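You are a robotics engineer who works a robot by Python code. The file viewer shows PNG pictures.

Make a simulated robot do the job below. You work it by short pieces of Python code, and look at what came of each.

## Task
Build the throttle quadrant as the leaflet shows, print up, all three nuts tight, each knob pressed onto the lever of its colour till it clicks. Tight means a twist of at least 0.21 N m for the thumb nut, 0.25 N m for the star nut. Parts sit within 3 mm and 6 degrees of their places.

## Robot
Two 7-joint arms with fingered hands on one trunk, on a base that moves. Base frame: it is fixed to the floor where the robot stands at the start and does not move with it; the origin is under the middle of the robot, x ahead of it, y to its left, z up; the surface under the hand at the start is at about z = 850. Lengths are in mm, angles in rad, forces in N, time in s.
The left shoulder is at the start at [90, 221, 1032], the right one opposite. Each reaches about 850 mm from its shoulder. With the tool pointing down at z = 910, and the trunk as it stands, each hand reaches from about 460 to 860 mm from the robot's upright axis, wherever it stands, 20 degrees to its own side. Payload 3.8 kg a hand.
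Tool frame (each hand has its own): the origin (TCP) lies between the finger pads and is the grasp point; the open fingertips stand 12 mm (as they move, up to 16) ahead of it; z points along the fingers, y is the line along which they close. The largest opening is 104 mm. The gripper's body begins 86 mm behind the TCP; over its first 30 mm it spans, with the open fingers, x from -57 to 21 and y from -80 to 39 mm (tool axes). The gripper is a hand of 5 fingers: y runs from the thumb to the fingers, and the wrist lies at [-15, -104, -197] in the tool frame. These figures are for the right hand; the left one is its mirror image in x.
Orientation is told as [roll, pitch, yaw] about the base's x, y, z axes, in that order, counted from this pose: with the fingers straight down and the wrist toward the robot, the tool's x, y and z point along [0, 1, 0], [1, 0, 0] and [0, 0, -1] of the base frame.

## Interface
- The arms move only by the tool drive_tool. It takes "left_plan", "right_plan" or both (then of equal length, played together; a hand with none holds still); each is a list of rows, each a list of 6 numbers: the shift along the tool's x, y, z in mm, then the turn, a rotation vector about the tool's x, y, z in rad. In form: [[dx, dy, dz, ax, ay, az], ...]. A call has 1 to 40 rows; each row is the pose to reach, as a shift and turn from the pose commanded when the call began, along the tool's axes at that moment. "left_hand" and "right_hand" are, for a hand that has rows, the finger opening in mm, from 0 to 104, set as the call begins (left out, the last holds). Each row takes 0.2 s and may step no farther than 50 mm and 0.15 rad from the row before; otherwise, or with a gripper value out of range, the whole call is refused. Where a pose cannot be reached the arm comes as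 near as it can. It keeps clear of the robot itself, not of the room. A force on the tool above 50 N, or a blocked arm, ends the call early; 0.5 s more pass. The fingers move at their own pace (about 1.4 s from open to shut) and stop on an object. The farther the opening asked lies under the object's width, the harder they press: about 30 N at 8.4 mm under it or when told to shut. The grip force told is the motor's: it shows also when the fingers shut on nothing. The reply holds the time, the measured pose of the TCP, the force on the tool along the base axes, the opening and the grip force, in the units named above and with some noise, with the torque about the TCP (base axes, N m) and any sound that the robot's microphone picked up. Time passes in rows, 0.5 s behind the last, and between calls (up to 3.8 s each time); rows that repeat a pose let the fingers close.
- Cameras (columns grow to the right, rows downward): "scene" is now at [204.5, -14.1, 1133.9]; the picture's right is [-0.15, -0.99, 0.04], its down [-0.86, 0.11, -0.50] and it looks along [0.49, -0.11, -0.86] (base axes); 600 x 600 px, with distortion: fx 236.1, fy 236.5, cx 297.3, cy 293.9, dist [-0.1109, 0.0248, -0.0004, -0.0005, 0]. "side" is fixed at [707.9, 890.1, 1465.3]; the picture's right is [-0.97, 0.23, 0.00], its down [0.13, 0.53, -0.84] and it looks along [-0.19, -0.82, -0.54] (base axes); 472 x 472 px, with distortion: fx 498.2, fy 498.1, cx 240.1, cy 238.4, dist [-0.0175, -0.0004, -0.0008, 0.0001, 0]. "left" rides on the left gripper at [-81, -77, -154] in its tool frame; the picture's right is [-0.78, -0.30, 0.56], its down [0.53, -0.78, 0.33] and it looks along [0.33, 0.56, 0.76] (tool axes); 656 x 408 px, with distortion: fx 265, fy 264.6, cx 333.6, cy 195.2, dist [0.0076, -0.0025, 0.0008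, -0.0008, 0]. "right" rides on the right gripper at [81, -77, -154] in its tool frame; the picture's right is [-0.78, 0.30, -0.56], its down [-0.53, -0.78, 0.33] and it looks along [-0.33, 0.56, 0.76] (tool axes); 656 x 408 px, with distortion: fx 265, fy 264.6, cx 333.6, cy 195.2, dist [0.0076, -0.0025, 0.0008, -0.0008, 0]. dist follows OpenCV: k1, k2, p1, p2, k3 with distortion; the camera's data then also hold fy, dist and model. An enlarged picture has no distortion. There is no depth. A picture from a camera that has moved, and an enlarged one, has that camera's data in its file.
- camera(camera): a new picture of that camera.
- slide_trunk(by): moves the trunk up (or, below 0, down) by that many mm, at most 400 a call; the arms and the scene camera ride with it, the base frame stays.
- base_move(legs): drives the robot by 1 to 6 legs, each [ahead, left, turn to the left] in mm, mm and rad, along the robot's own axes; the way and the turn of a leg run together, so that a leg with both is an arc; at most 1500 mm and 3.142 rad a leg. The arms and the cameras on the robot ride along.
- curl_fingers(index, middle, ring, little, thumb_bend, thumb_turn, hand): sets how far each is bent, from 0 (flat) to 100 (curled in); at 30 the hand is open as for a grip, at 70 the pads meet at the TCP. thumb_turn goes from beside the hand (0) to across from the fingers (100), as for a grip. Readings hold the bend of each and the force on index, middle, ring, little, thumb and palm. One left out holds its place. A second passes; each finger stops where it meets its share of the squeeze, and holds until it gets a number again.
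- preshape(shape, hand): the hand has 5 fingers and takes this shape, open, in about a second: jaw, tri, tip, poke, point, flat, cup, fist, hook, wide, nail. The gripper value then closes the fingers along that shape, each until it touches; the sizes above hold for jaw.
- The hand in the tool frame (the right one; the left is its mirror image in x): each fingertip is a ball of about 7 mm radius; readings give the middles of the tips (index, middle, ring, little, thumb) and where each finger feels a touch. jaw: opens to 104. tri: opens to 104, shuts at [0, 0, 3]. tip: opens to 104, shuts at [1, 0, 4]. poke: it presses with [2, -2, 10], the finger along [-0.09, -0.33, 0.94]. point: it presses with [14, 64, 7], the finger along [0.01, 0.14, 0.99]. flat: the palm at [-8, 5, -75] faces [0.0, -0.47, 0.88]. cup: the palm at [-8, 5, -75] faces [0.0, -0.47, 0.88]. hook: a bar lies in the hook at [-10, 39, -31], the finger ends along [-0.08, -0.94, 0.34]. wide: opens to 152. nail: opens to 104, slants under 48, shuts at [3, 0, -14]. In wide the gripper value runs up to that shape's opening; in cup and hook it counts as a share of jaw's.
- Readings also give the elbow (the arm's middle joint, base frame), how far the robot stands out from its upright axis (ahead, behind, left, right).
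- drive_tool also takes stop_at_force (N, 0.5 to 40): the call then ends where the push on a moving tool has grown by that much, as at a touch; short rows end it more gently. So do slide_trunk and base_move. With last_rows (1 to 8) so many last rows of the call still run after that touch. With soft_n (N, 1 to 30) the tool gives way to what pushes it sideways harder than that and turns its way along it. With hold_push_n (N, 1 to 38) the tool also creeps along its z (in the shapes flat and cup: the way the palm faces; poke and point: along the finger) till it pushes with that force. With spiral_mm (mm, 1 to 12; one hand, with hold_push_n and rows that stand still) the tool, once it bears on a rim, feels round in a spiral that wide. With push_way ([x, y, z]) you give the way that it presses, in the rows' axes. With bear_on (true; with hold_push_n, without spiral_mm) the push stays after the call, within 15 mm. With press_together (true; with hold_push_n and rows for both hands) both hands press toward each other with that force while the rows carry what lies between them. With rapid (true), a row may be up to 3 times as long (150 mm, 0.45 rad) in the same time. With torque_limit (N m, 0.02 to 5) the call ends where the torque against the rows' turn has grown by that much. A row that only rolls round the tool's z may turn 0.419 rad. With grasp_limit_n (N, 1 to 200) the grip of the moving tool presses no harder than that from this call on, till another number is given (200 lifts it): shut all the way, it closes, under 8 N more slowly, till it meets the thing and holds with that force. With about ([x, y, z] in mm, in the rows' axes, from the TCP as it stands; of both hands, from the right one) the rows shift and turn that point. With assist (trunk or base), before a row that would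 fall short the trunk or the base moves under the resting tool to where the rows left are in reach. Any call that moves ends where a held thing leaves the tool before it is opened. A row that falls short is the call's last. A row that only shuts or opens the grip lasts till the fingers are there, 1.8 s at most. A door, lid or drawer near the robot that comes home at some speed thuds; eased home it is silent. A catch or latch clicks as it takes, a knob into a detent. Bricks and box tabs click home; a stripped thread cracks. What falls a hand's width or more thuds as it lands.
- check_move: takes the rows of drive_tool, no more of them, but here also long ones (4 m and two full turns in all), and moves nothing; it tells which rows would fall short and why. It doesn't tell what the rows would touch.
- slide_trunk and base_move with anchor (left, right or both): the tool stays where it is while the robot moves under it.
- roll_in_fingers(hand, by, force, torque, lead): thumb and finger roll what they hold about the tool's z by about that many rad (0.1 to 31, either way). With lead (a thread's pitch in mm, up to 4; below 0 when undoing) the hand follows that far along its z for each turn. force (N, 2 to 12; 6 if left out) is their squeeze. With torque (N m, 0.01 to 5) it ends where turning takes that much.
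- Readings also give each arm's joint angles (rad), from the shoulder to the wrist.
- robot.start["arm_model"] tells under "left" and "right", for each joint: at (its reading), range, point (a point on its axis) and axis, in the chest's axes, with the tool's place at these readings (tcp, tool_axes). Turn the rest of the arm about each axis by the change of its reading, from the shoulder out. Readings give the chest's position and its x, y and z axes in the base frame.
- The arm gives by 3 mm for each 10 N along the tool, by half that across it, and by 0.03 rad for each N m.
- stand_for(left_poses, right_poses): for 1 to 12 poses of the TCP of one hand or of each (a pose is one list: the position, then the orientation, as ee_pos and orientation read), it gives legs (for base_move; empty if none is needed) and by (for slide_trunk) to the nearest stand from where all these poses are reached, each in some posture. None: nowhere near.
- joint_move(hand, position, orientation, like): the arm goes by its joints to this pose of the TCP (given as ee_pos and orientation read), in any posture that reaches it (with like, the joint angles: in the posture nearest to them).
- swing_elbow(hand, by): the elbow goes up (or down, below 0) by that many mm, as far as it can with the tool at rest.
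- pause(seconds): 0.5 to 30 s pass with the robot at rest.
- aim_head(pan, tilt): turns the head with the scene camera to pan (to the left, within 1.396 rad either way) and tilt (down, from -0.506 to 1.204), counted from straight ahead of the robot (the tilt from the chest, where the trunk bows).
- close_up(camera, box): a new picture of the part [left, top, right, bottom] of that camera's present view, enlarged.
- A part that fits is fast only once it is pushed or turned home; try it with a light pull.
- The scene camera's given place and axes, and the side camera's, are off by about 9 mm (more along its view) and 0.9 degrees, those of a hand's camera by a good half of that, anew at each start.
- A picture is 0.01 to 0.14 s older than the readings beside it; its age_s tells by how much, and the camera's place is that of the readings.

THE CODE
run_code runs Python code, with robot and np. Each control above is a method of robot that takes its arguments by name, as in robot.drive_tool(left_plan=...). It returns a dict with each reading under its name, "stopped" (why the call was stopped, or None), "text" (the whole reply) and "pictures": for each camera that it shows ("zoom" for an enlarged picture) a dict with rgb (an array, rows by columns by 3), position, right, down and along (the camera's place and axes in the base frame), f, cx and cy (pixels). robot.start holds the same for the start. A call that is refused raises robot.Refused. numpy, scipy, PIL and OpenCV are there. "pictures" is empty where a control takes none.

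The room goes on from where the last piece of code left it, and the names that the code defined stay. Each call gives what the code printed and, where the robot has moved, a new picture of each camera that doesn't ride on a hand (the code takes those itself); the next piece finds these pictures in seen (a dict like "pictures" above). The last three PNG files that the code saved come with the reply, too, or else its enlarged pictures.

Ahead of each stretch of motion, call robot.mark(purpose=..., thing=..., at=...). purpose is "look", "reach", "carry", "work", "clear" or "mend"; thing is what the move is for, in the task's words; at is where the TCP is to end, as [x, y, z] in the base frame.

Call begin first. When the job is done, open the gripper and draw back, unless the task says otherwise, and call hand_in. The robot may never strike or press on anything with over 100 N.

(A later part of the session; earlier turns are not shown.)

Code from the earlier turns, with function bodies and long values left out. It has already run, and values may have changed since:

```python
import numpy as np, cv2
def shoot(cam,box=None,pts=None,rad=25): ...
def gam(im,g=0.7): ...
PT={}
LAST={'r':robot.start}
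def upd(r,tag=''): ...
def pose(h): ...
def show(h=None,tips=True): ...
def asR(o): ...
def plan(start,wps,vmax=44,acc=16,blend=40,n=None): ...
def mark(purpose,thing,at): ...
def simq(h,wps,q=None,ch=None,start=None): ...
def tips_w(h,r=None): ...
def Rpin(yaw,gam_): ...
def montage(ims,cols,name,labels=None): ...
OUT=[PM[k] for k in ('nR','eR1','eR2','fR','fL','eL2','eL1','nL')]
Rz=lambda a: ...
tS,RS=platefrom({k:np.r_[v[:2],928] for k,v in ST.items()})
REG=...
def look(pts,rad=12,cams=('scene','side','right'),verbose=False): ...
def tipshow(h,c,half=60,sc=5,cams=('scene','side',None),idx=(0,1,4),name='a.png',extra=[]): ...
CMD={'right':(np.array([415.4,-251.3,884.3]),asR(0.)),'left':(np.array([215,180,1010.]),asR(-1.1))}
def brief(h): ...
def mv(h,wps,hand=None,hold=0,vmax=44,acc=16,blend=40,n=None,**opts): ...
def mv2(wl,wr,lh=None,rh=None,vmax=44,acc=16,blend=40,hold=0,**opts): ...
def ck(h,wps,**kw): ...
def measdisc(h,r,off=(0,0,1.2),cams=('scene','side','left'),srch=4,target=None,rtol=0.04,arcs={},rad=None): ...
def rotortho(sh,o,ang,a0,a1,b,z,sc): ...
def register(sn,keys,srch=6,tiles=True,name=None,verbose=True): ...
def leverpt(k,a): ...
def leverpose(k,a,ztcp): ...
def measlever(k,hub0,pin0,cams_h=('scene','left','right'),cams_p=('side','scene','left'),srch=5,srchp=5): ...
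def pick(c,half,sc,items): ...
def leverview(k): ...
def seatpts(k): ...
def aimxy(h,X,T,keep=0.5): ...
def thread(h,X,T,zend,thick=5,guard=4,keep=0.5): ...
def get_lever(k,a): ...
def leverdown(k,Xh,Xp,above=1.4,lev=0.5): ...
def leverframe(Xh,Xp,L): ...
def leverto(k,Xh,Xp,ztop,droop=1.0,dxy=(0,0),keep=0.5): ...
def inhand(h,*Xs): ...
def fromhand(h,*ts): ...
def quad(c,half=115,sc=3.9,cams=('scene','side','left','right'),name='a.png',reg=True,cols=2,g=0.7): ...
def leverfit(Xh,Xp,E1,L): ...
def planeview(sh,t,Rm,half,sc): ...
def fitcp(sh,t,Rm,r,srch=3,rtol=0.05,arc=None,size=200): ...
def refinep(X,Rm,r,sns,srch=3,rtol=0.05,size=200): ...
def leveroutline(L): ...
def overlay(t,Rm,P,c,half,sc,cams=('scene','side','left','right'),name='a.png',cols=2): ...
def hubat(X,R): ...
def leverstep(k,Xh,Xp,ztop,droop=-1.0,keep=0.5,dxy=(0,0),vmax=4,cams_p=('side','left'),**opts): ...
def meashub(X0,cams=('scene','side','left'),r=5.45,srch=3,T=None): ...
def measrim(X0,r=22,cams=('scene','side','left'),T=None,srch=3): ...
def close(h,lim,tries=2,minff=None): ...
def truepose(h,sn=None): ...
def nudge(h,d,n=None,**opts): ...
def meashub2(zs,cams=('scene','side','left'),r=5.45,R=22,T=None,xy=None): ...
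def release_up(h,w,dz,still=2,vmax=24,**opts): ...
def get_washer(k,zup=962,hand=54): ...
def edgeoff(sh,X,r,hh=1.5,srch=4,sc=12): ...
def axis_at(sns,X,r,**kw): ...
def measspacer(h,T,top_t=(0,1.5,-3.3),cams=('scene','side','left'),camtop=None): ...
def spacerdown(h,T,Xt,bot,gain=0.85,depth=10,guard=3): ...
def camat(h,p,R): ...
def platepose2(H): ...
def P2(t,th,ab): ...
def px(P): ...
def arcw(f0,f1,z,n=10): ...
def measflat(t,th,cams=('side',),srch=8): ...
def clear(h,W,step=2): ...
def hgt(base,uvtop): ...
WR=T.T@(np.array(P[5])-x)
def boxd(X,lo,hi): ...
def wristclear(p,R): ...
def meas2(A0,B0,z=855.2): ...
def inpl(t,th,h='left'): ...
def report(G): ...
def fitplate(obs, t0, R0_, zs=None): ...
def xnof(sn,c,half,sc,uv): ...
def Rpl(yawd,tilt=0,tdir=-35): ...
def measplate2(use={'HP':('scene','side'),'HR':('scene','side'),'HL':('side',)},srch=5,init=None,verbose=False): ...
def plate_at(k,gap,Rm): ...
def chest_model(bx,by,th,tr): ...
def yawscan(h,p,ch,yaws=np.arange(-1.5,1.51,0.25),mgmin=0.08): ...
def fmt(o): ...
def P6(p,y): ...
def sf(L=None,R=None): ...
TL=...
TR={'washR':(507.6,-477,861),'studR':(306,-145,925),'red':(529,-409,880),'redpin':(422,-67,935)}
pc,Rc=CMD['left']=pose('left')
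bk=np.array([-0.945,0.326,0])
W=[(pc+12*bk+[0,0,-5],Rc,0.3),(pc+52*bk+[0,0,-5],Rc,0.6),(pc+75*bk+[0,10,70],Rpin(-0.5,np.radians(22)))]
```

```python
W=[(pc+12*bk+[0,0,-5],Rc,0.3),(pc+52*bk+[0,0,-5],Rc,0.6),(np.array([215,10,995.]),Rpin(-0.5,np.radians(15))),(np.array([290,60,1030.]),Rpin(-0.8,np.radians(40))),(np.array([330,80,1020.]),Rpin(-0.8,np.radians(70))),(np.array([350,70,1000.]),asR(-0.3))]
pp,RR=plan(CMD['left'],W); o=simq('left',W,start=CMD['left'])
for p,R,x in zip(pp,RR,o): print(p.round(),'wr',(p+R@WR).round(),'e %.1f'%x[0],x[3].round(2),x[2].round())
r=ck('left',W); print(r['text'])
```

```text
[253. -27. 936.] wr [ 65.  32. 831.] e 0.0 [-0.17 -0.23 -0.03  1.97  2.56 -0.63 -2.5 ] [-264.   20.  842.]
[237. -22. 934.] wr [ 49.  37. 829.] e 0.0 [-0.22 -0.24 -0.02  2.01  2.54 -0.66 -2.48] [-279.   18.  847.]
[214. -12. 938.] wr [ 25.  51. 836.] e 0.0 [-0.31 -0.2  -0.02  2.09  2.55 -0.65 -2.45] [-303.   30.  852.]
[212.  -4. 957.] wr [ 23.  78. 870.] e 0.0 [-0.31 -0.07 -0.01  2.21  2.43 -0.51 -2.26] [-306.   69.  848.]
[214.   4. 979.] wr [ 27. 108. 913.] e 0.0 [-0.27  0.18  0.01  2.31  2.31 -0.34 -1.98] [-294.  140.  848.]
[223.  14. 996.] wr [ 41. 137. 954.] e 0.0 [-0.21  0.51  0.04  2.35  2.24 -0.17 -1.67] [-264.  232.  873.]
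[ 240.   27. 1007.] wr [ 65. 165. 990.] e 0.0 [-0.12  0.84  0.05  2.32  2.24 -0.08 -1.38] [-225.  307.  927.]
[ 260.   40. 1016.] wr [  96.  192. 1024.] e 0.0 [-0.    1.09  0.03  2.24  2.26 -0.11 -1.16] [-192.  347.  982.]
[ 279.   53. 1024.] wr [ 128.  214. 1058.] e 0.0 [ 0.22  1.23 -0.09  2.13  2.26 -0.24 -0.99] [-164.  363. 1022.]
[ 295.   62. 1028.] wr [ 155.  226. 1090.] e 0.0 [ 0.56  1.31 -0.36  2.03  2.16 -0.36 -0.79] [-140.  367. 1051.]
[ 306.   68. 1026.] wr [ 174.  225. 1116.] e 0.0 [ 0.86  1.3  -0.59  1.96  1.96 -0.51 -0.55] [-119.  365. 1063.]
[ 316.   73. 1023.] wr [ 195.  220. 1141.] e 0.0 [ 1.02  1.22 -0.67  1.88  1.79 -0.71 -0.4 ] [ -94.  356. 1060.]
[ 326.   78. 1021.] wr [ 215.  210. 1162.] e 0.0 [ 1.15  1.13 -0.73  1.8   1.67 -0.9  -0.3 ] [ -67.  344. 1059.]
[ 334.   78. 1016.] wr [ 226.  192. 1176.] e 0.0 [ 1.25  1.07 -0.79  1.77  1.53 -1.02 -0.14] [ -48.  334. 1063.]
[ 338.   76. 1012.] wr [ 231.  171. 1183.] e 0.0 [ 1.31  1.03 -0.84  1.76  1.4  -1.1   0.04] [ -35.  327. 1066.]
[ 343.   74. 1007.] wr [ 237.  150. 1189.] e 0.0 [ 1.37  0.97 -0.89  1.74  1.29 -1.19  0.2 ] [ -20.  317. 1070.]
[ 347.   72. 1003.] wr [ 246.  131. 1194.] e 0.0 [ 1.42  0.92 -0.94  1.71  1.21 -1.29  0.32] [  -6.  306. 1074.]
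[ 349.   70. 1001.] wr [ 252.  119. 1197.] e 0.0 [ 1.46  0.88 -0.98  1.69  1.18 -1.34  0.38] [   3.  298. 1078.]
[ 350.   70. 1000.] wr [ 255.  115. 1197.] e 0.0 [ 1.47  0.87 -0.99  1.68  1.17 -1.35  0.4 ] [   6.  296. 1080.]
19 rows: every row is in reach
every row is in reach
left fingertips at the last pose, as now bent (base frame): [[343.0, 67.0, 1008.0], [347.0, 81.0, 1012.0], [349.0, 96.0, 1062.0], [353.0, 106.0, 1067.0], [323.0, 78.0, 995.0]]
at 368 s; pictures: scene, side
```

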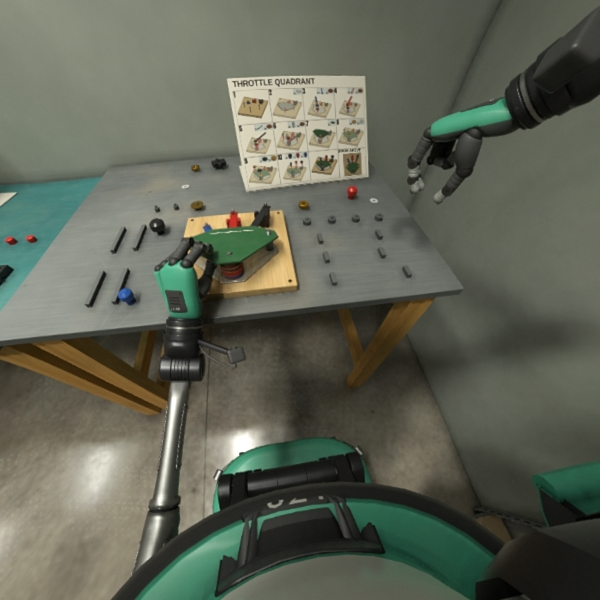

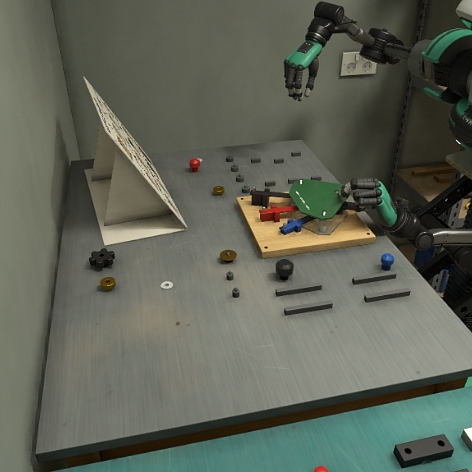

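```python
W=[(pc+12*bk+[0,0,-5],Rc,0.2),(pc+54*bk+[0,0,-5],Rc,0.5),(np.array([215,-2,995.]),Rpin(-0.8,np.radians(12))),(np.array([290,45,1030.]),Rpin(-1.05,np.radians(38))),(np.array([325,70,1020.]),Rpin(-0.95,np.radians(68))),(np.array([340,50,1000.]),asR(-0.2))]
pp,RR=plan(CMD['left'],W,blend=14); o=simq('left',W,start=CMD['left'])
print([x[3][5].round(2) for x in o]); print([ (p.round().tolist(),wristclear(p,R)[0]) for p,R in zip(pp[:12],RR[:12])])
r=ck('left',W,blend=14)
if 'every row' in r['text']:
    mark('clear','green plate',W[-1][0]); mv('left',W,blend=14); show('left')
    quad(np.array([285,-66,905.]),half=110,sc=4.0,cams=('scene','side','left','right'),reg=False)
```

```text
[np.float64(-0.63), np.float64(-0.65), np.float64(-0.67), np.float64(-0.65), np.float64(-0.61), np.float64(-0.57), np.float64(-0.57), np.float64(-0.58), np.float64(-0.59), np.float64(-0.63), np.float64(-0.73), np.float64(-0.82), np.float64(-0.87), np.float64(-0.94), np.float64(-1.03), np.float64(-1.09), np.float64(-1.1), np.float64(-1.14), np.float64(-1.21), np.float64(-1.3), np.float64(-1.38), np.float64(-1.43), np.float64(-1.44)]
[([254.0, -28.0, 937.0], np.float64(5.6)), ([246.0, -25.0, 935.0], np.float64(8.6)), ([228.0, -19.0, 934.0], np.float64(20.3)), ([210.0, -12.0, 937.0], np.float64(36.5)), ([210.0, -10.0, 947.0], np.float64(42.6)), ([211.0, -8.0, 962.0], np.float64(53.0)), ([213.0, -5.0, 976.0], np.float64(64.6)), ([214.0, -3.0, 990.0], np.float64(75.2)), ([228.0, 6.0, 1001.0], np.float64(85.6)), ([247.0, 18.0, 1010.0], np.float64(107.5)), ([266.0, 30.0, 1019.0], np.float64(138.5)), ([285.0, 42.0, 1028.0], np.float64(173.0))]
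24 rows: every row is in reach
t 373.6 left [340.9, 49.3, 1000.6] [-0.002, 0.001, -0.206] F [0.5, 0.0, -0.7] T [-0.02, 0.01, 0.0] w 12.1 g 0.1 ff [0.0, 0.0, 0.0, 0.0, 0.0, 0.0] elbow [12.5, 291.5, 1080.9]
  off cmd [ 0.9 -0.7  0.6] [-0.1   0.08 -0.34]
t 373.6 stopped: None base [-255.2, -132.5, -0.001] chest [-236.6, -133.5, 1124.9]
  left [340.9, 49.3, 1000.6] [-0.002, 0.001, -0.206] F [0.5, 0.0, -0.7] T [-0.02, 0.01, 0.0] w 12.1 g 0.1 fingers
   ff [0.0, 0.0, 0.0, 0.0, 0.0, 0.0] tips [[-4.4, -7.1, -8.2], [10.1, -6.4, -11.7], [24.6, -10.5, -61.6], [36.3, -8.8, -67.2], [2.4, -32.0, 2.2]] 
   q [1.499, 0.853, -1.026, 1.74, 1.105, -1.405, 0.578] elbow [12.5, 291.5, 1080.9]
  > left joints allow a turn about the tool's z of: [1.92, -2.443]
at 374 s; pictures: scene, side, a.png
```

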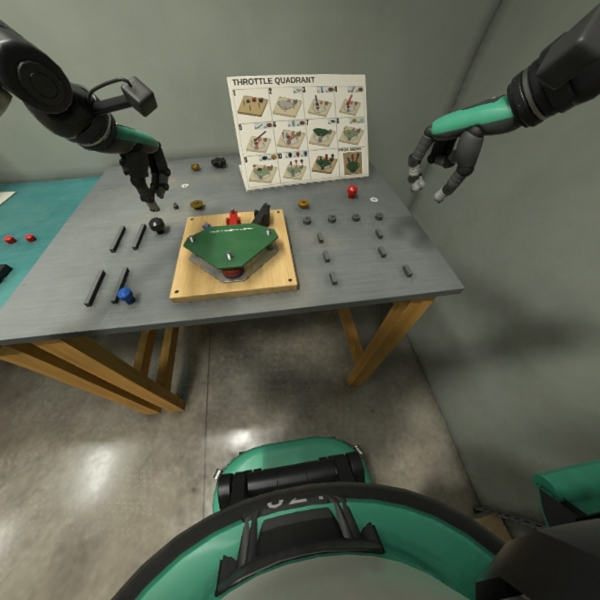

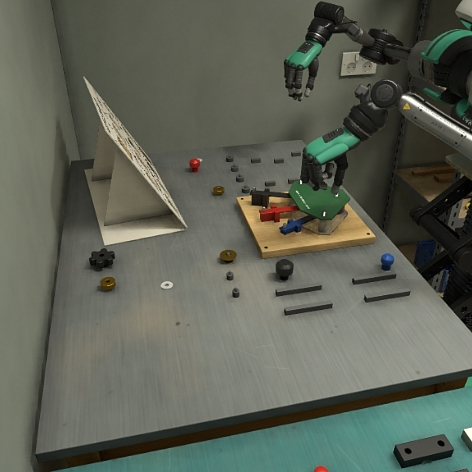

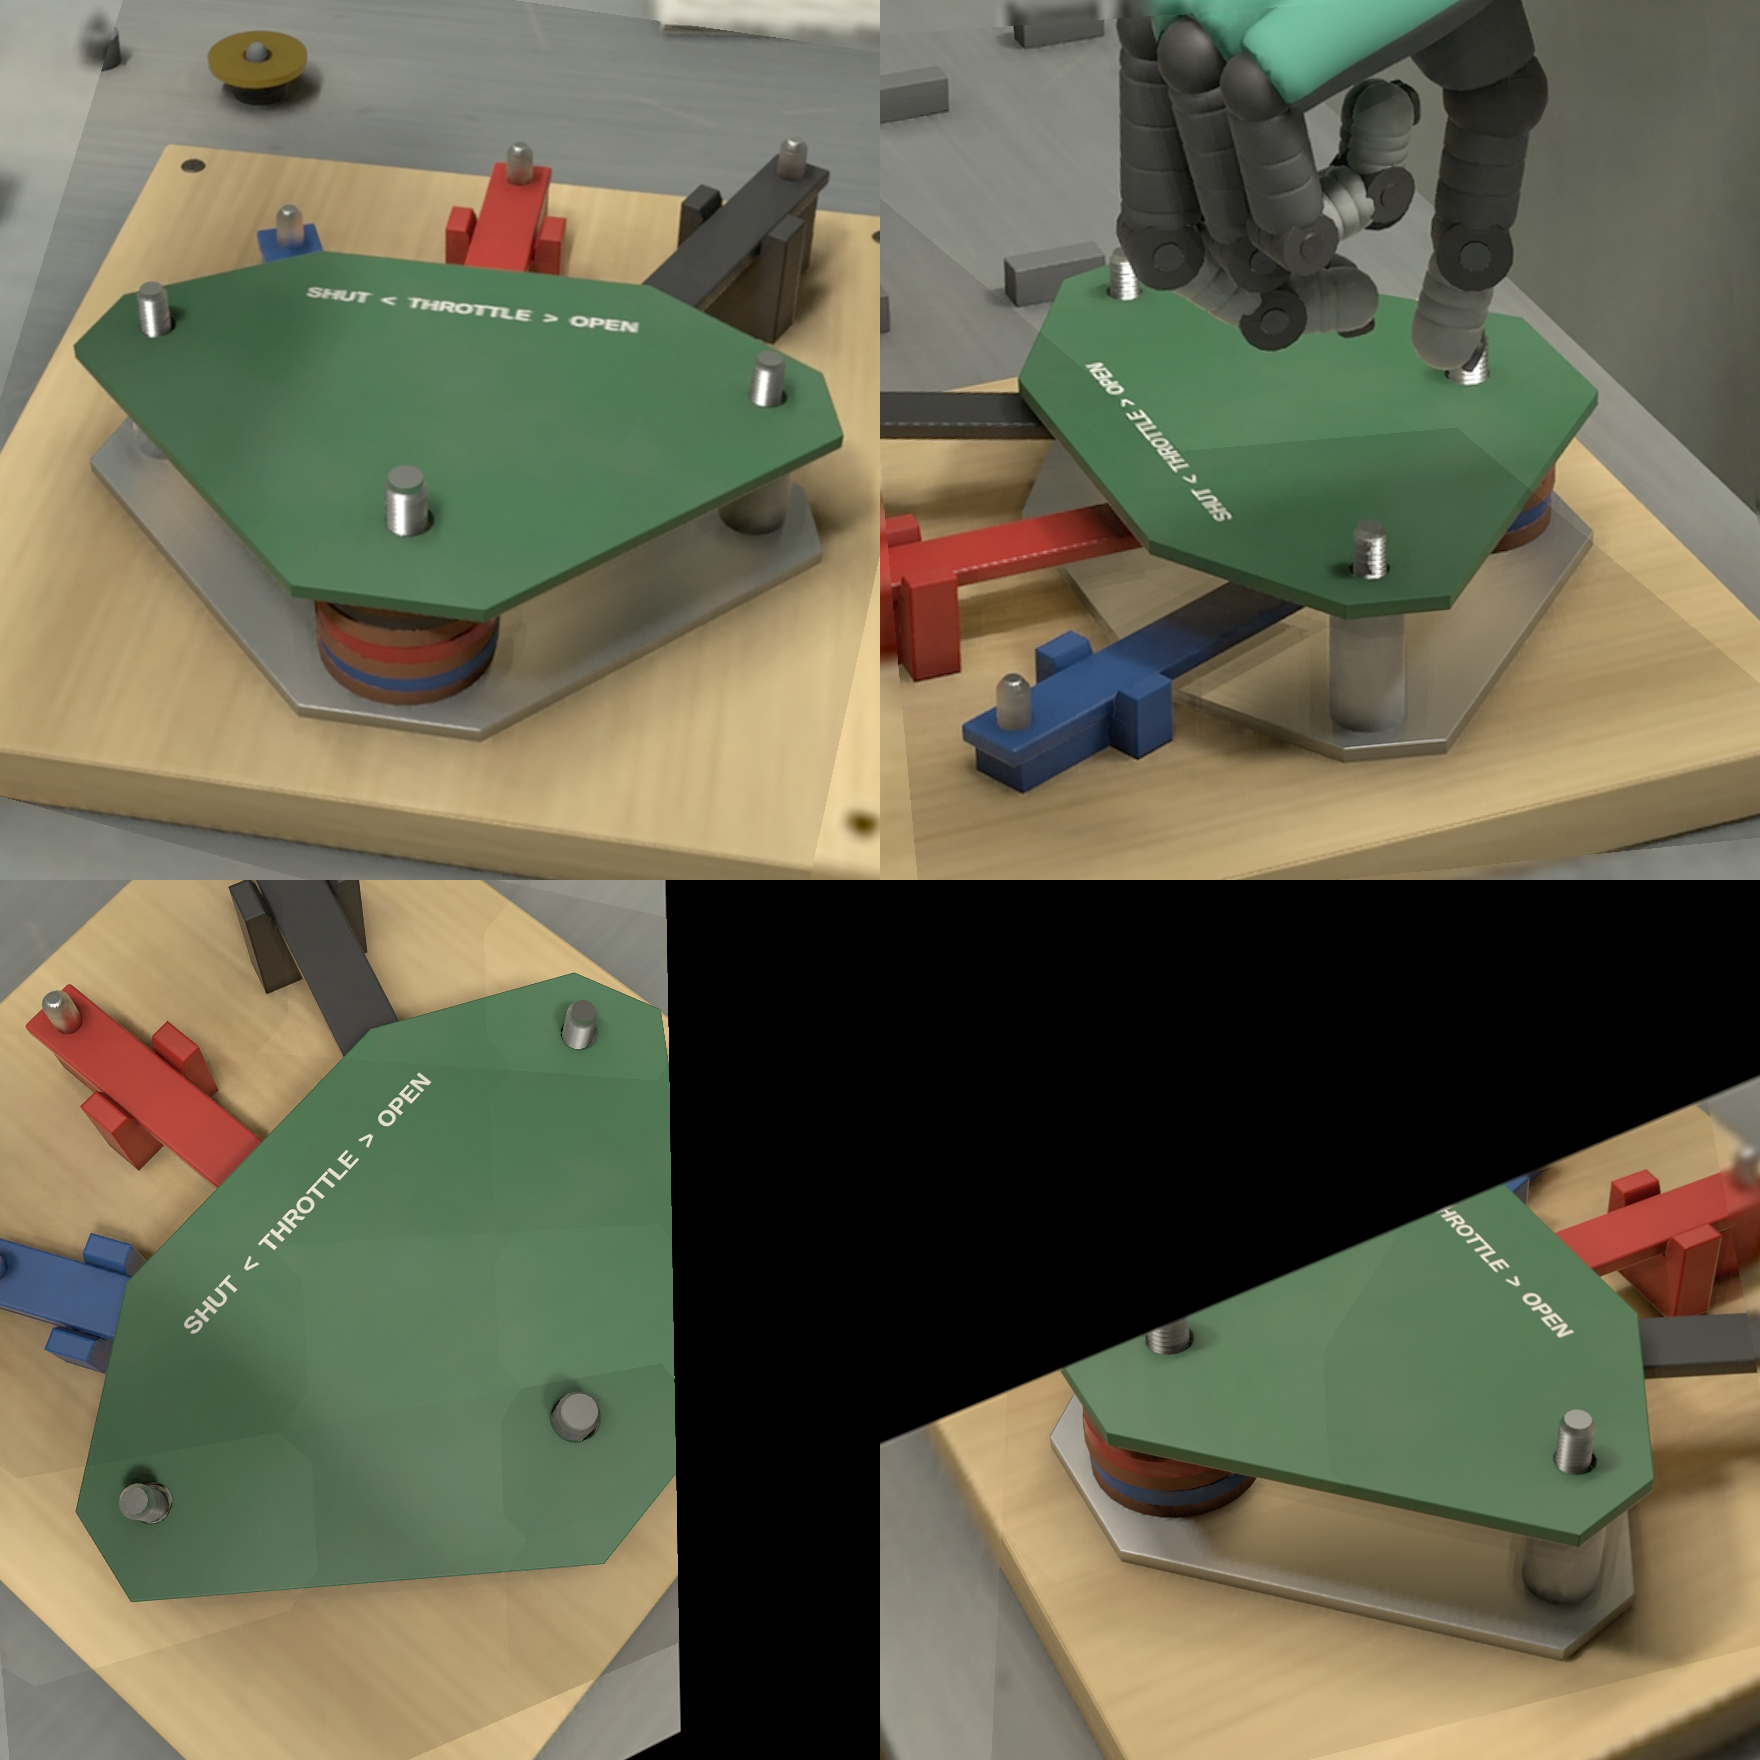

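```python
REG['scene']=['FR','NL','NR','studR','studP','studL','nutR','washR'] if 'studL' in PT else REG['scene']
REG['left']=['FL','FR','NL','NR','studR','studP','studL'] if 'studL' in PT else REG['left']
look([np.array([285,-66,914.])],110,('scene','side','left'),verbose=True)
O=np.array(OUT+[OUT[0]],float); Pp=np.concatenate([np.linspace(O[i],O[i+1],10,endpoint=False) for i in range(8)]); Pp=np.c_[Pp,np.zeros(len(Pp))]
overlay(np.array([244.41,-65.78,914.1]),RS,Pp,(285,-66,914),110,4.2,cams=('scene','side'),name='a.png')
ims=[];lab=[]
print({k:PT[k].round(1) for k in PT})
for nm,cc,hf in [('star',(790.2,-2.2,865),35),('nutL',(780.1,80.6,860),24),('nutR',(490.1,-255.6,860),24),('brass',(529.9,44.6,862),28),('blue',(212,146,870),28),('black',(433.5,130.9,870),28),('red',(529.1,-409.4,870),28),('washL',(667.5,101.5,853),20)]:
    for cam in('scene','side'):
        cc=np.array(cc,float); s=shoot(cam,pts=[cc],rad=hf); ims.append(gam(s.facing(cc,hf,225/hf)[0],0.6)); lab.append(nm+' %d'%hf)
montage(ims,4,'b.png',lab)
```

```text
tscene err [ 0.59 -0.02  0.25] [ 0.02 -0.02  0.01] {'FR': (0.4, 0.1), 'NL': (0.6, 0.1), 'NR': (0.4, 0.0), 'studR': (0.4, 0.0), 'studP': (0.5, 0.0), 'studL': (0.4, 0.1), 'nutR': (0.6, 0.2), 'washR': (0.1, 0.1)}
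tleft err [-0.04  0.09  0.11] [ 0.09 -0.02  0.01] {'FL': (0.5, 0.1), 'FR': (0.4, 0.1), 'studR': (0.3, 0.0), 'studP': (0.5, 0.1), 'studL': (0.3, 0.2)}
{'FL': array([446.9,  45.1, 871.1]), 'FR': array([ 445.5, -178.8,  871.1]), 'NL': array([209.9,  46.4, 871.1]), 'NR': array([ 208.7, -177.4,  871.1]), 'washL': array([667.5, 101.5, 853.1]), 'brass': array([529.9,  44.6, 866. ]), 'greyHL': array([777.4, 374.4, 855.1]), 'greyHR': array([776.3, 216.6, 855.1]), 'greyHP': array([714.9, 295.9, 855.1]), 'greenHL': array([580.5, 291.2, 855.2]), 'greenHP': array([508.2, 360.8, 855.2]), 'greenHR': array([423.4, 307.1, 855.2]), 'studL': array([306.8,  12.8, 926. ]), 'studR': array([ 305.8, -145.1,  926. ]), 'studP': array([244.3, -65.8, 928.1]), 'nutL': array([780.1,  80.5, 867.1]), 'blackknob': array([433.5, 130.9, 890.5]), 'washR': array([ 507.6, -477. ,  853.1]), 'nutR': array([ 490.1, -255.6,  867.1]), 'brown1': array([ 418.1, -251.7,  867.8]), 'brown2': array([ 417.7, -319.7,  867.8]), 'brown3': array([ 417.3, -387.6,  867.8]), 'brown4': array([ 416.9, -455.4,  867.8]), 'redhub': array([ 345.2, -256.2,  868. ]), 'bluehub': array([ 279.2, -255.8,  868. ]), 'blackhub': array([ 213.2, -255.5,  868. ]), 'redknob': array([ 529.1, -409.4,  886.9]), 'redpin': array([ 344. , -434. ,  879.3]), 'bluepin': array([ 277.8, -415.2,  879.8]), 'star': array([790.2,  -2.2, 875. ]), 'spacerR': array([ 312.8, -522.6,  885.9]), 'spacerL': array([303. , 153.7, 886.1]), 'tipL1_4': array([665.6, 291.7, 902.1]), 'tipL1_0': array([831.7, 286.4, 901.5]), 'tipL1_1': array([832.4, 303.5, 900.5]), 'tipL1_2': array([832.5, 320.5, 904.1]), 'blackhub_now': array([ 212.5, -255.4,  868.1])}
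at 374 s; pictures: a.png, b.png
```

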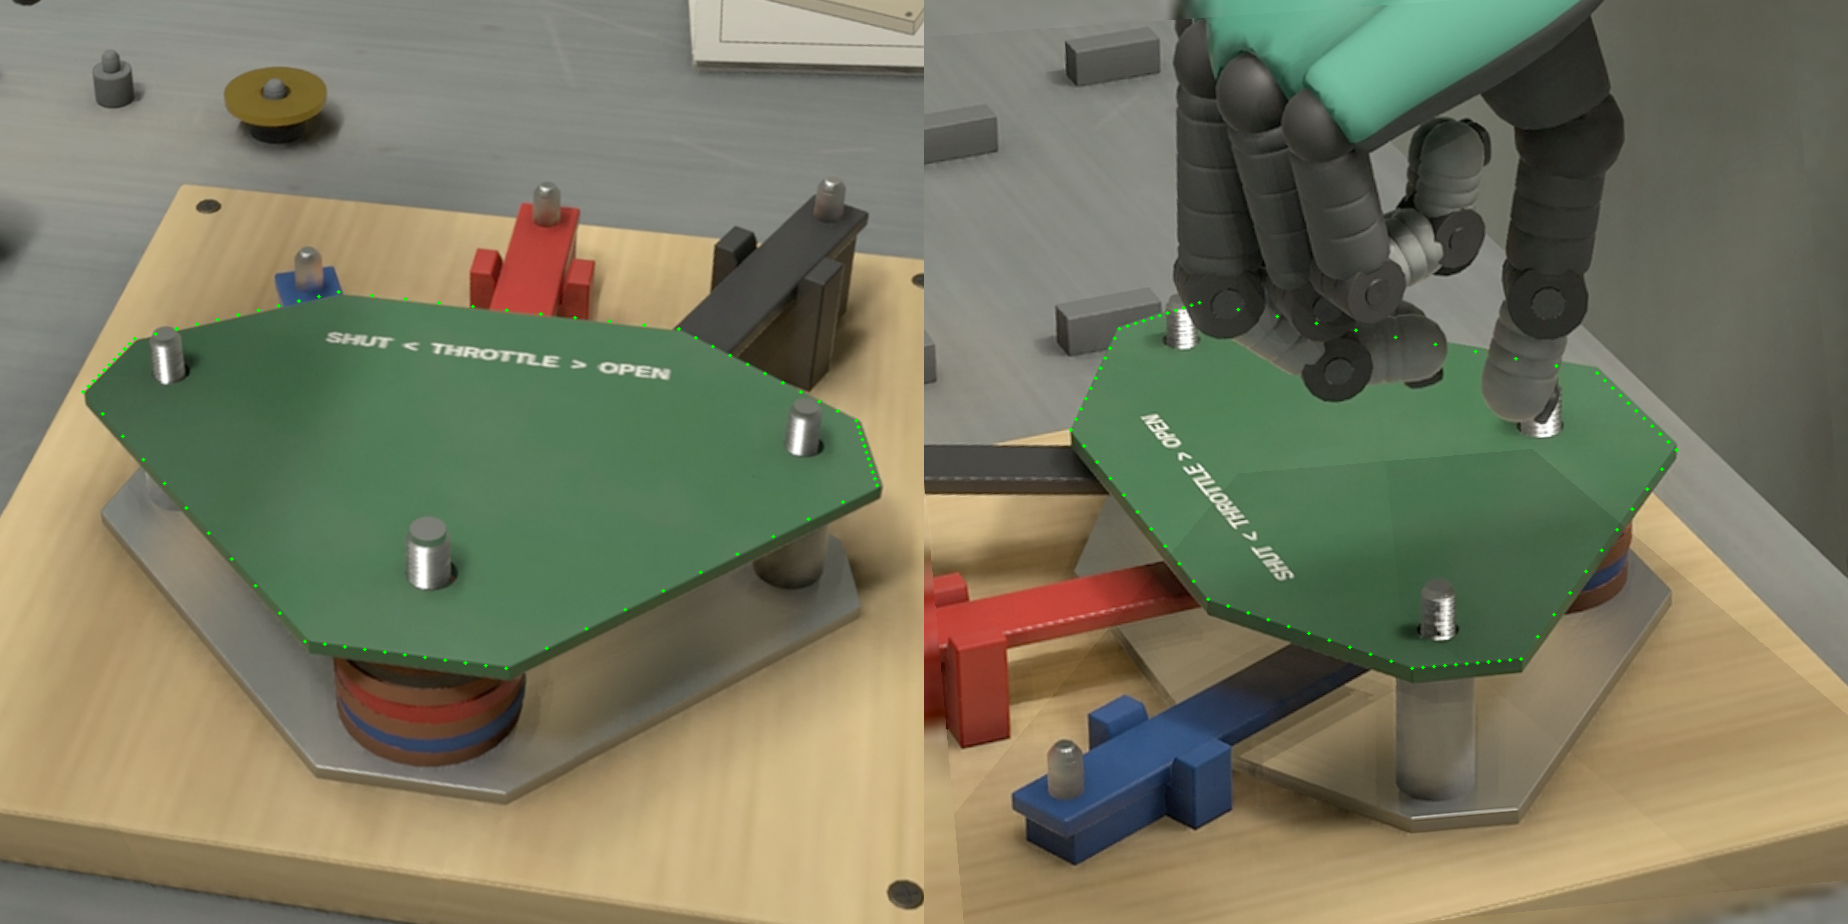

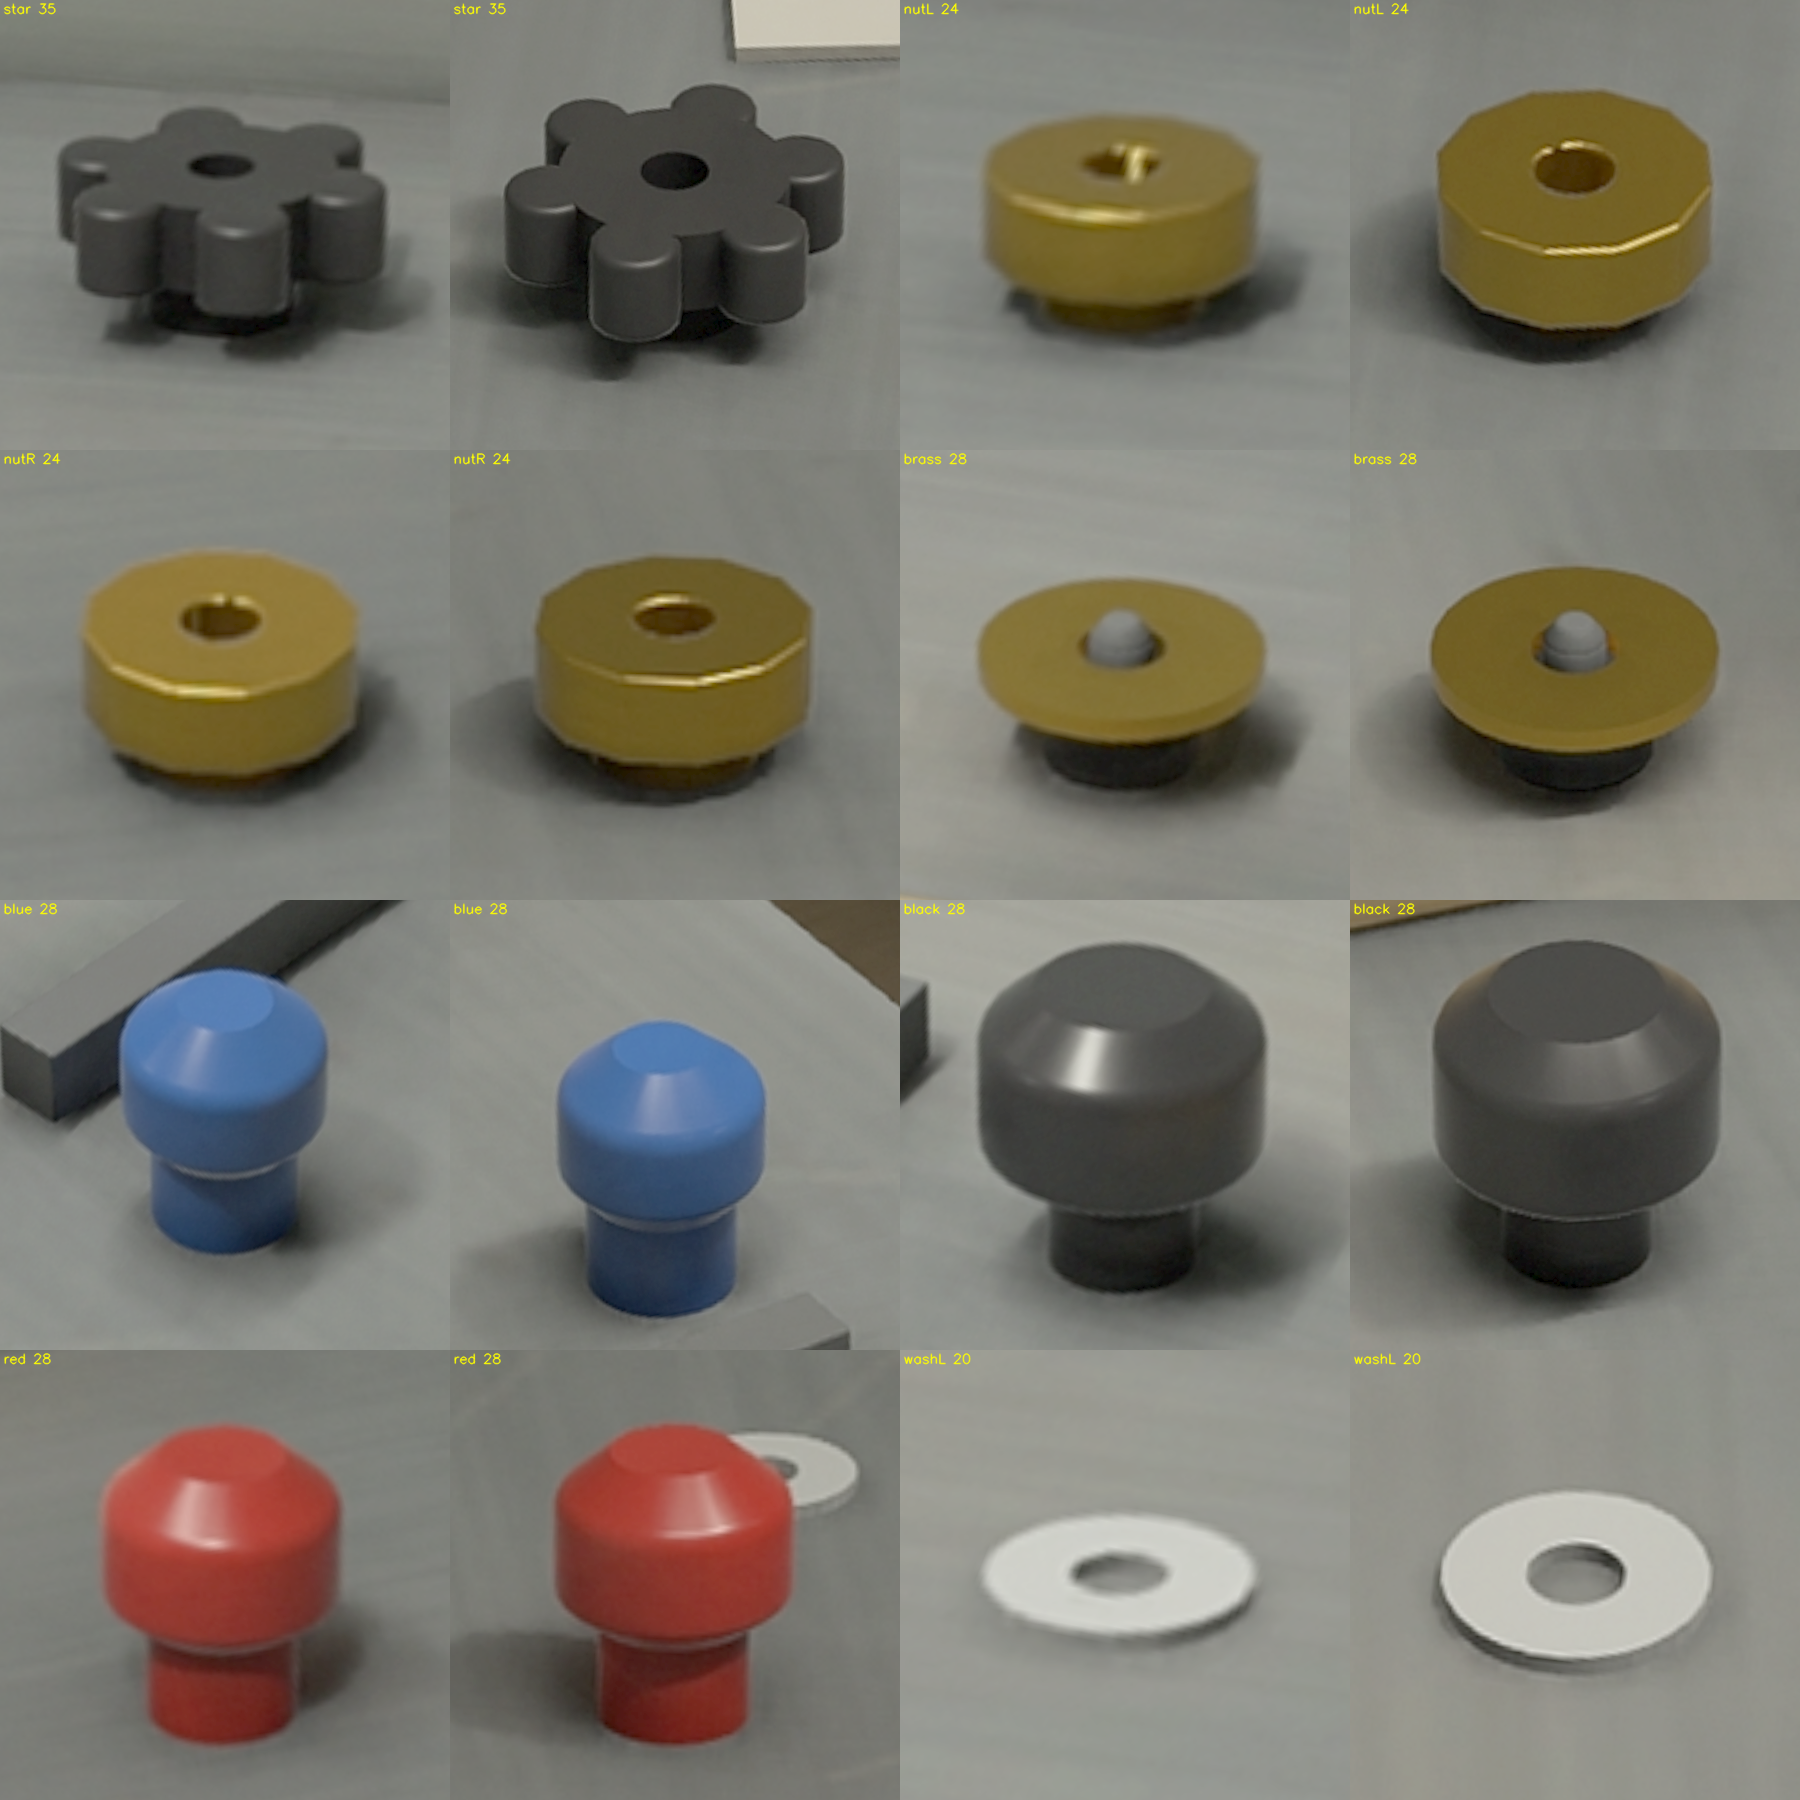

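```python
def base_to(bx,by,th):
    b=LAST['r']['robot x, y, heading']; dt=th-b[2]; d=Rz(-(b[2]+dt/2))[:2,:2]@np.array([bx-b[0],by-b[1]]); k=1 if abs(dt)<1e-3 else (dt/2)/np.sin(dt/2)
    r=upd(robot.base_move(legs=[[float(d[0]*k),float(d[1]*k),float(dt)]]),'base'); print('t',r['t'],'base',r['robot x, y, heading'],r.get('stopped'),'L',r['left_ee_pos'],r['left_orientation'],'R',r['right_ee_pos'],r['right_orientation'])
    CMD['left']=pose('left'); CMD['right']=pose('right'); return r
mark('reach','brass washer',[529.9,44.6,868])
base_to(-150,-20,-0.25)
r=upd(robot.preshape(shape='nail',hand='right'),'shape'); show('right')
```

```text
t 375.6 base [-149.5, -19.3, -0.241] None L [470.3, 14.8, 1001.5] [-0.001, -0.001, -0.451] R [243.6, -398.3, 1050.2] [-0.004, 0.0, 0.256]
t 376.5 stopped: None base [-149.6, -19.4, -0.241] chest [-132.8, -25.5, 1123.9]
  right [243.4, -398.8, 1049.3] [-0.004, 0.002, 0.256] F [0.3, 0.1, 0.7] T [0.02, -0.02, 0.02] w 94.5 g 0.1 nail
   ff [0.1, 0.0, 0.0, 0.1, 0.0, 0.0] tips [[1.0, 53.8, 3.4], [-8.9, -4.7, -43.8], [-25.6, -7.2, -55.3], [-35.9, -8.7, -61.9], [-0.3, -59.6, 2.3]] 
   q [1.461, 1.367, -0.86, 2.049, 1.604, -1.346, 0.18] elbow [-135.3, -541.2, 1113.4]
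at 377 s; pictures: scene, side
```

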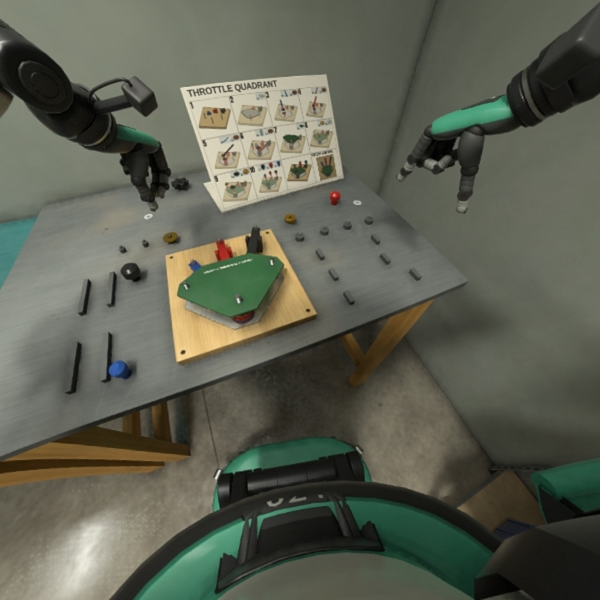

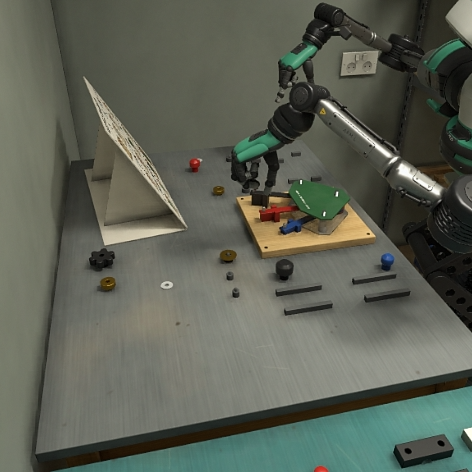

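```python
gB=np.r_[PT['brass'][:2],868.0]; gW=np.r_[PT['washR'][:2],880.0]
wl=[(gB+[0,0,60],-0.45),(gB+[0,0,17],-0.45,0.5)]
wr=[(np.array([480,-470,960.]),-0.3),(gW+[0,0,25],-0.4),(gW,-0.4,0.5)]
ck('left',wl); ck('right',wr)
mv2(wl,wr,lh=46,rh=34,grasp_limit_n=15)
show()
print(tips_w('left')[[0,1,4]],tips_w('right')[[0,4]])
tipshow('left',gB+[0,0,5],half=45,sc=6.5,name='a.png'); tipshow('right',gW+[0,0,-12],half=45,sc=6.5,idx=(0,4),name='b.png')
```

```text
7 rows: every row is in reach
11 rows: every row is in reach
t 379.4 left [532.2, 44.9, 882.8] [-0.001, 0.001, -0.451] F [0.1, 0.0, 0.7] T [0.0, -0.02, -0.02] w 45.8 g 0.1 ff [0.0, 0.1, 0.0, 0.0, 0.0, 0.0] elbow [202.6, 322.3, 1040.4]
  off cmd [ 2.3  0.3 -2.2] [-0.03  0.08 -0.06]
t 379.4 right [508.8, -477.1, 879.8] [0.0, -0.002, -0.402] F [-1.0, -0.5, -0.4] T [-0.01, -0.02, -0.03] w 33.6 g 0.1 ff [0.0, 0.0, 0.0, 0.0, 0.0, 0.0] elbow [78.9, -427.6, 1058.2]
  off cmd [ 1.2 -0.1 -0.2] [-0.04 -0.11 -0.11]
t 379.4 stopped: None base [-149.6, -19.4, -0.241] chest [-132.6, -25.6, 1123.6]
  left [532.2, 44.9, 882.8] [-0.001, 0.001, -0.451] F [0.1, 0.0, 0.7] T [0.0, -0.02, -0.02] w 45.8 g 0.1 tri
   ff [0.0, 0.1, 0.0, 0.0, 0.0, 0.0] tips [[-8.8, 30.5, 3.7], [9.5, 30.3, 4.1], [23.4, -7.0, -55.4], [36.9, -8.3, -61.8], [-0.5, -30.7, 3.4]] 
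   q [1.314, 0.834, -1.065, 1.511, 1.028, -1.122, 0.412] elbow [202.6, 322.3, 1040.4]
  right [508.8, -477.1, 879.8] [0.0, -0.002, -0.402] F [-1.0, -0.5, -0.4] T [-0.01, -0.02, -0.03] w 33.6 g 0.1 nail
   ff [0.0, 0.0, 0.0, 0.0, 0.0, 0.0] tips [[2.1, 23.7, -13.9], [-9.0, -4.3, -47.2], [-25.6, -7.2, -55.3], [-35.8, -8.5, -60.8], [1.5, -24.5, -15.1]] 
   q [1.48, 0.511, -1.103, 0.848, 0.89, -1.072, 0.482] elbow [78.9, -427.6, 1058.2]
  > left joints allow a turn about the tool's z of: [1.396, -2.094]
  > right joints allow a turn about the tool's z of: [0.698, -0.524]
[[555.81  23.68 879.08]
 [563.61  40.24 878.66]
 [504.35  57.83 879.43]] [[ 531.41 -484.43  893.75]
 [ 486.81 -466.12  894.85]]
at 379 s; pictures: scene, side, a.png, b.png
```

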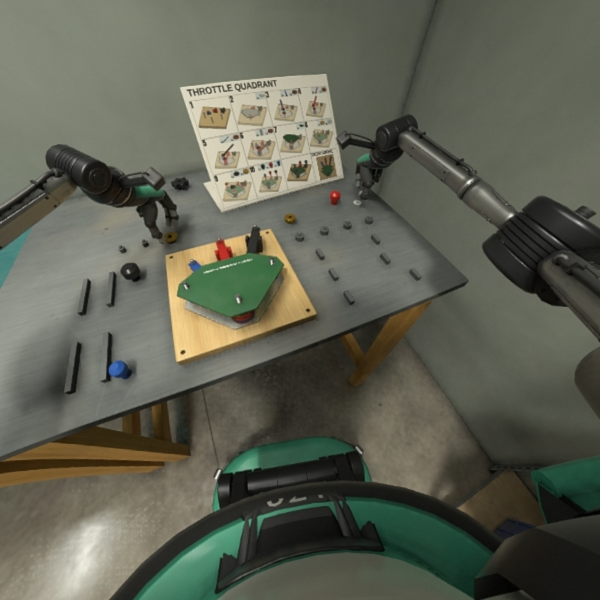

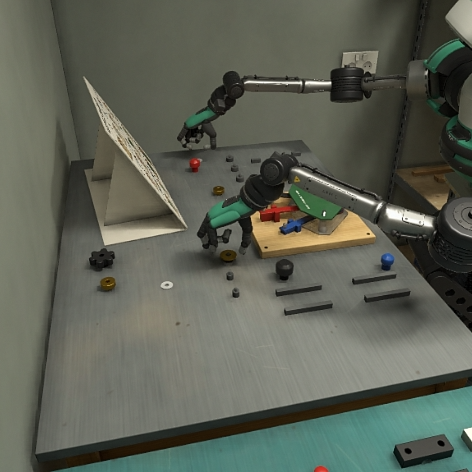

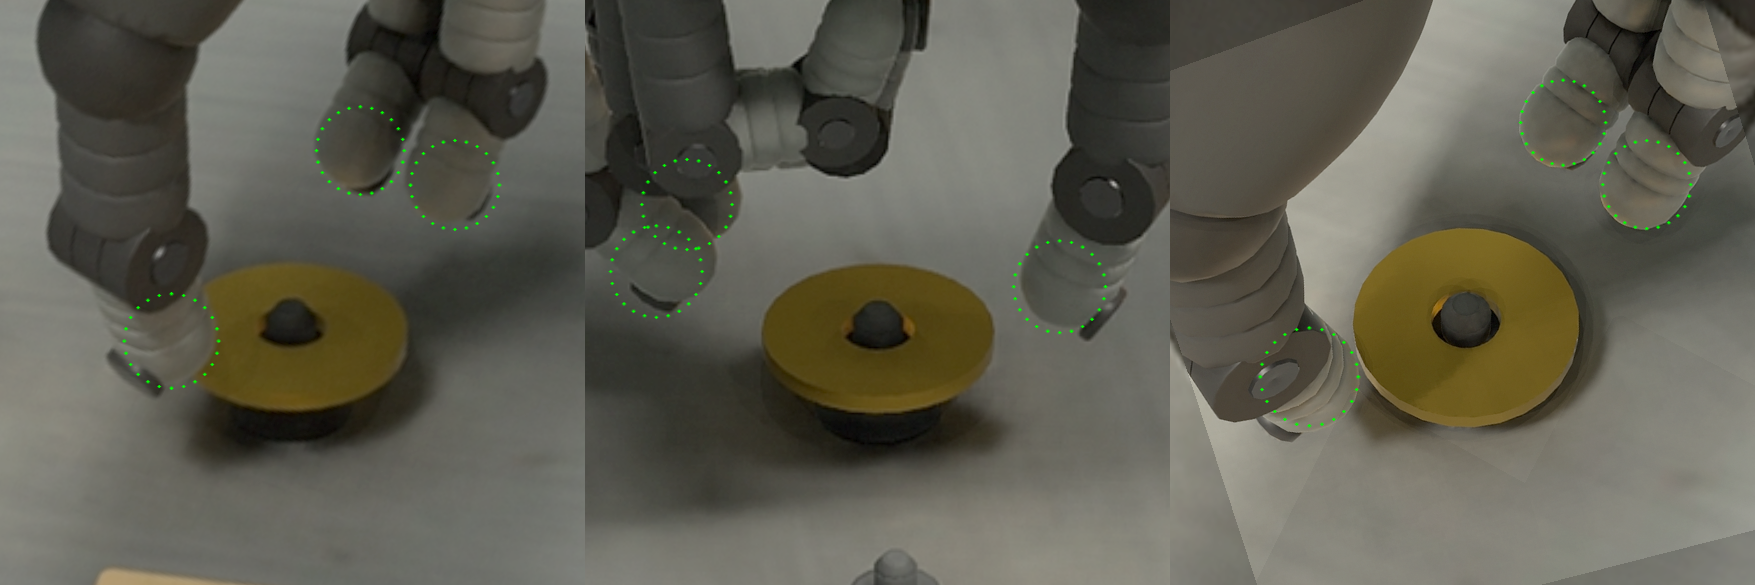

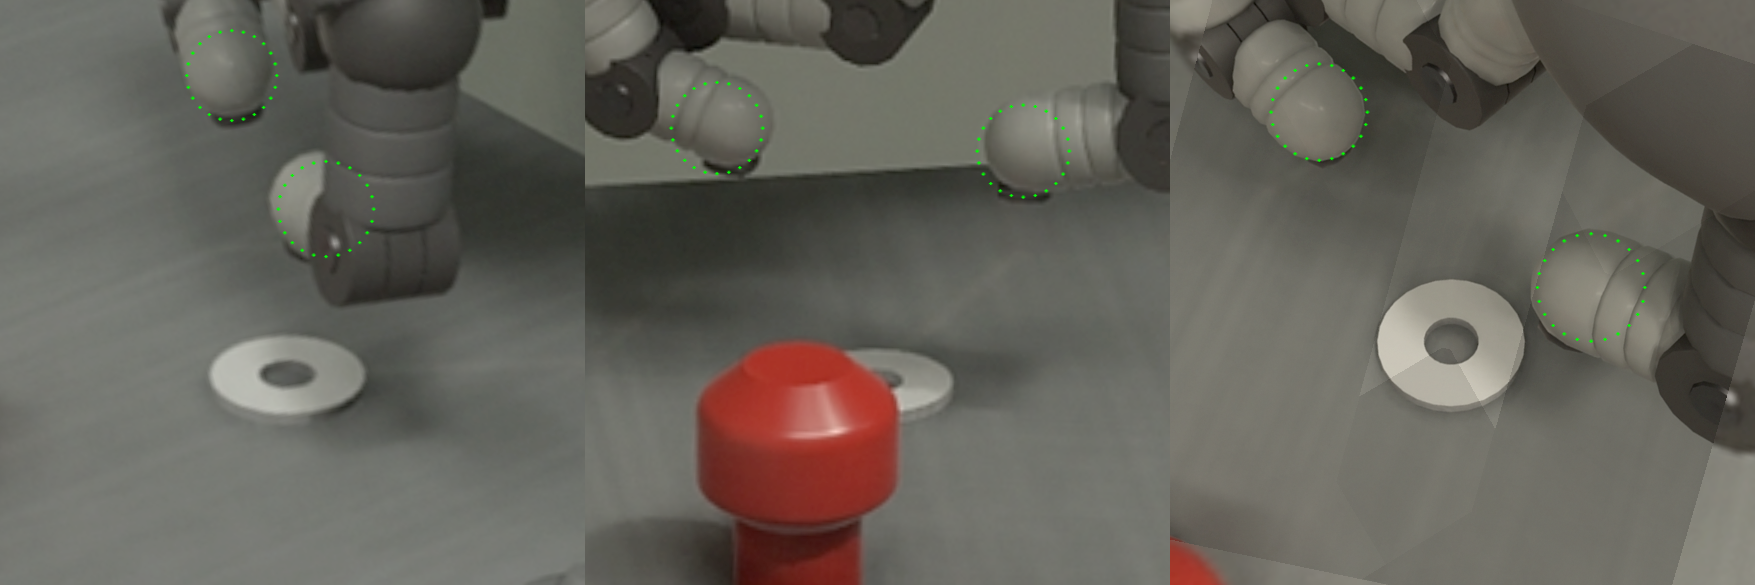

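```python
Rr_=CMD['right'][1]
tw=np.r_[PT['washR'][:2],848.5]-Rr_@np.array([2.6,-0.3,0])+[-0.6,0,0]
mv2([(gB+[-1.2,-0.15,1.0],-0.45)],[(tw,-0.4)],vmax=12,acc=6)
print(tips_w('left')[[0,1,4]],tips_w('right')[[0,4]],tips_w('right')[[0,4]].mean(0))
tipshow('left',gB+[0,0,-3],half=45,sc=6.5,name='a.png'); tipshow('right',PT['washR']+[0,0,4],half=40,sc=7.5,idx=(0,4),name='b.png')
```

```text
t 380.8 left [529.5, 44.0, 866.6] [-0.001, 0.001, -0.451] F [0.2, 0.0, -0.4] T [0.01, -0.03, -0.02] w 45.8 g 0.0 ff [0.0, 0.0, 0.0, 0.1, 0.1, 0.0] elbow [202.2, 323.3, 1033.1]
  off cmd [ 0.8 -0.4 -2.4] [-0.03  0.08 -0.06]
t 380.8 right [508.0, -479.7, 849.4] [0.0, 0.0, -0.402] F [0.6, -0.4, 0.7] T [-0.07, 0.01, 0.0] w 33.6 g 0.0 ff [0.1, 0.0, 0.0, 0.0, 0.0, 0.0] elbow [76.2, -425.3, 1052.0]
  off cmd [ 1.7 -0.2  0.9] [-0.    0.   -0.11]
[[553.11  22.78 862.88]
 [560.91  39.34 862.46]
 [501.65  56.93 863.23]] [[ 530.63 -487.04  863.3 ]
 [ 486.04 -468.73  864.5 ]] [ 508.34 -477.89  863.9 ]
at 381 s; pictures: scene, side, a.png, b.png
```

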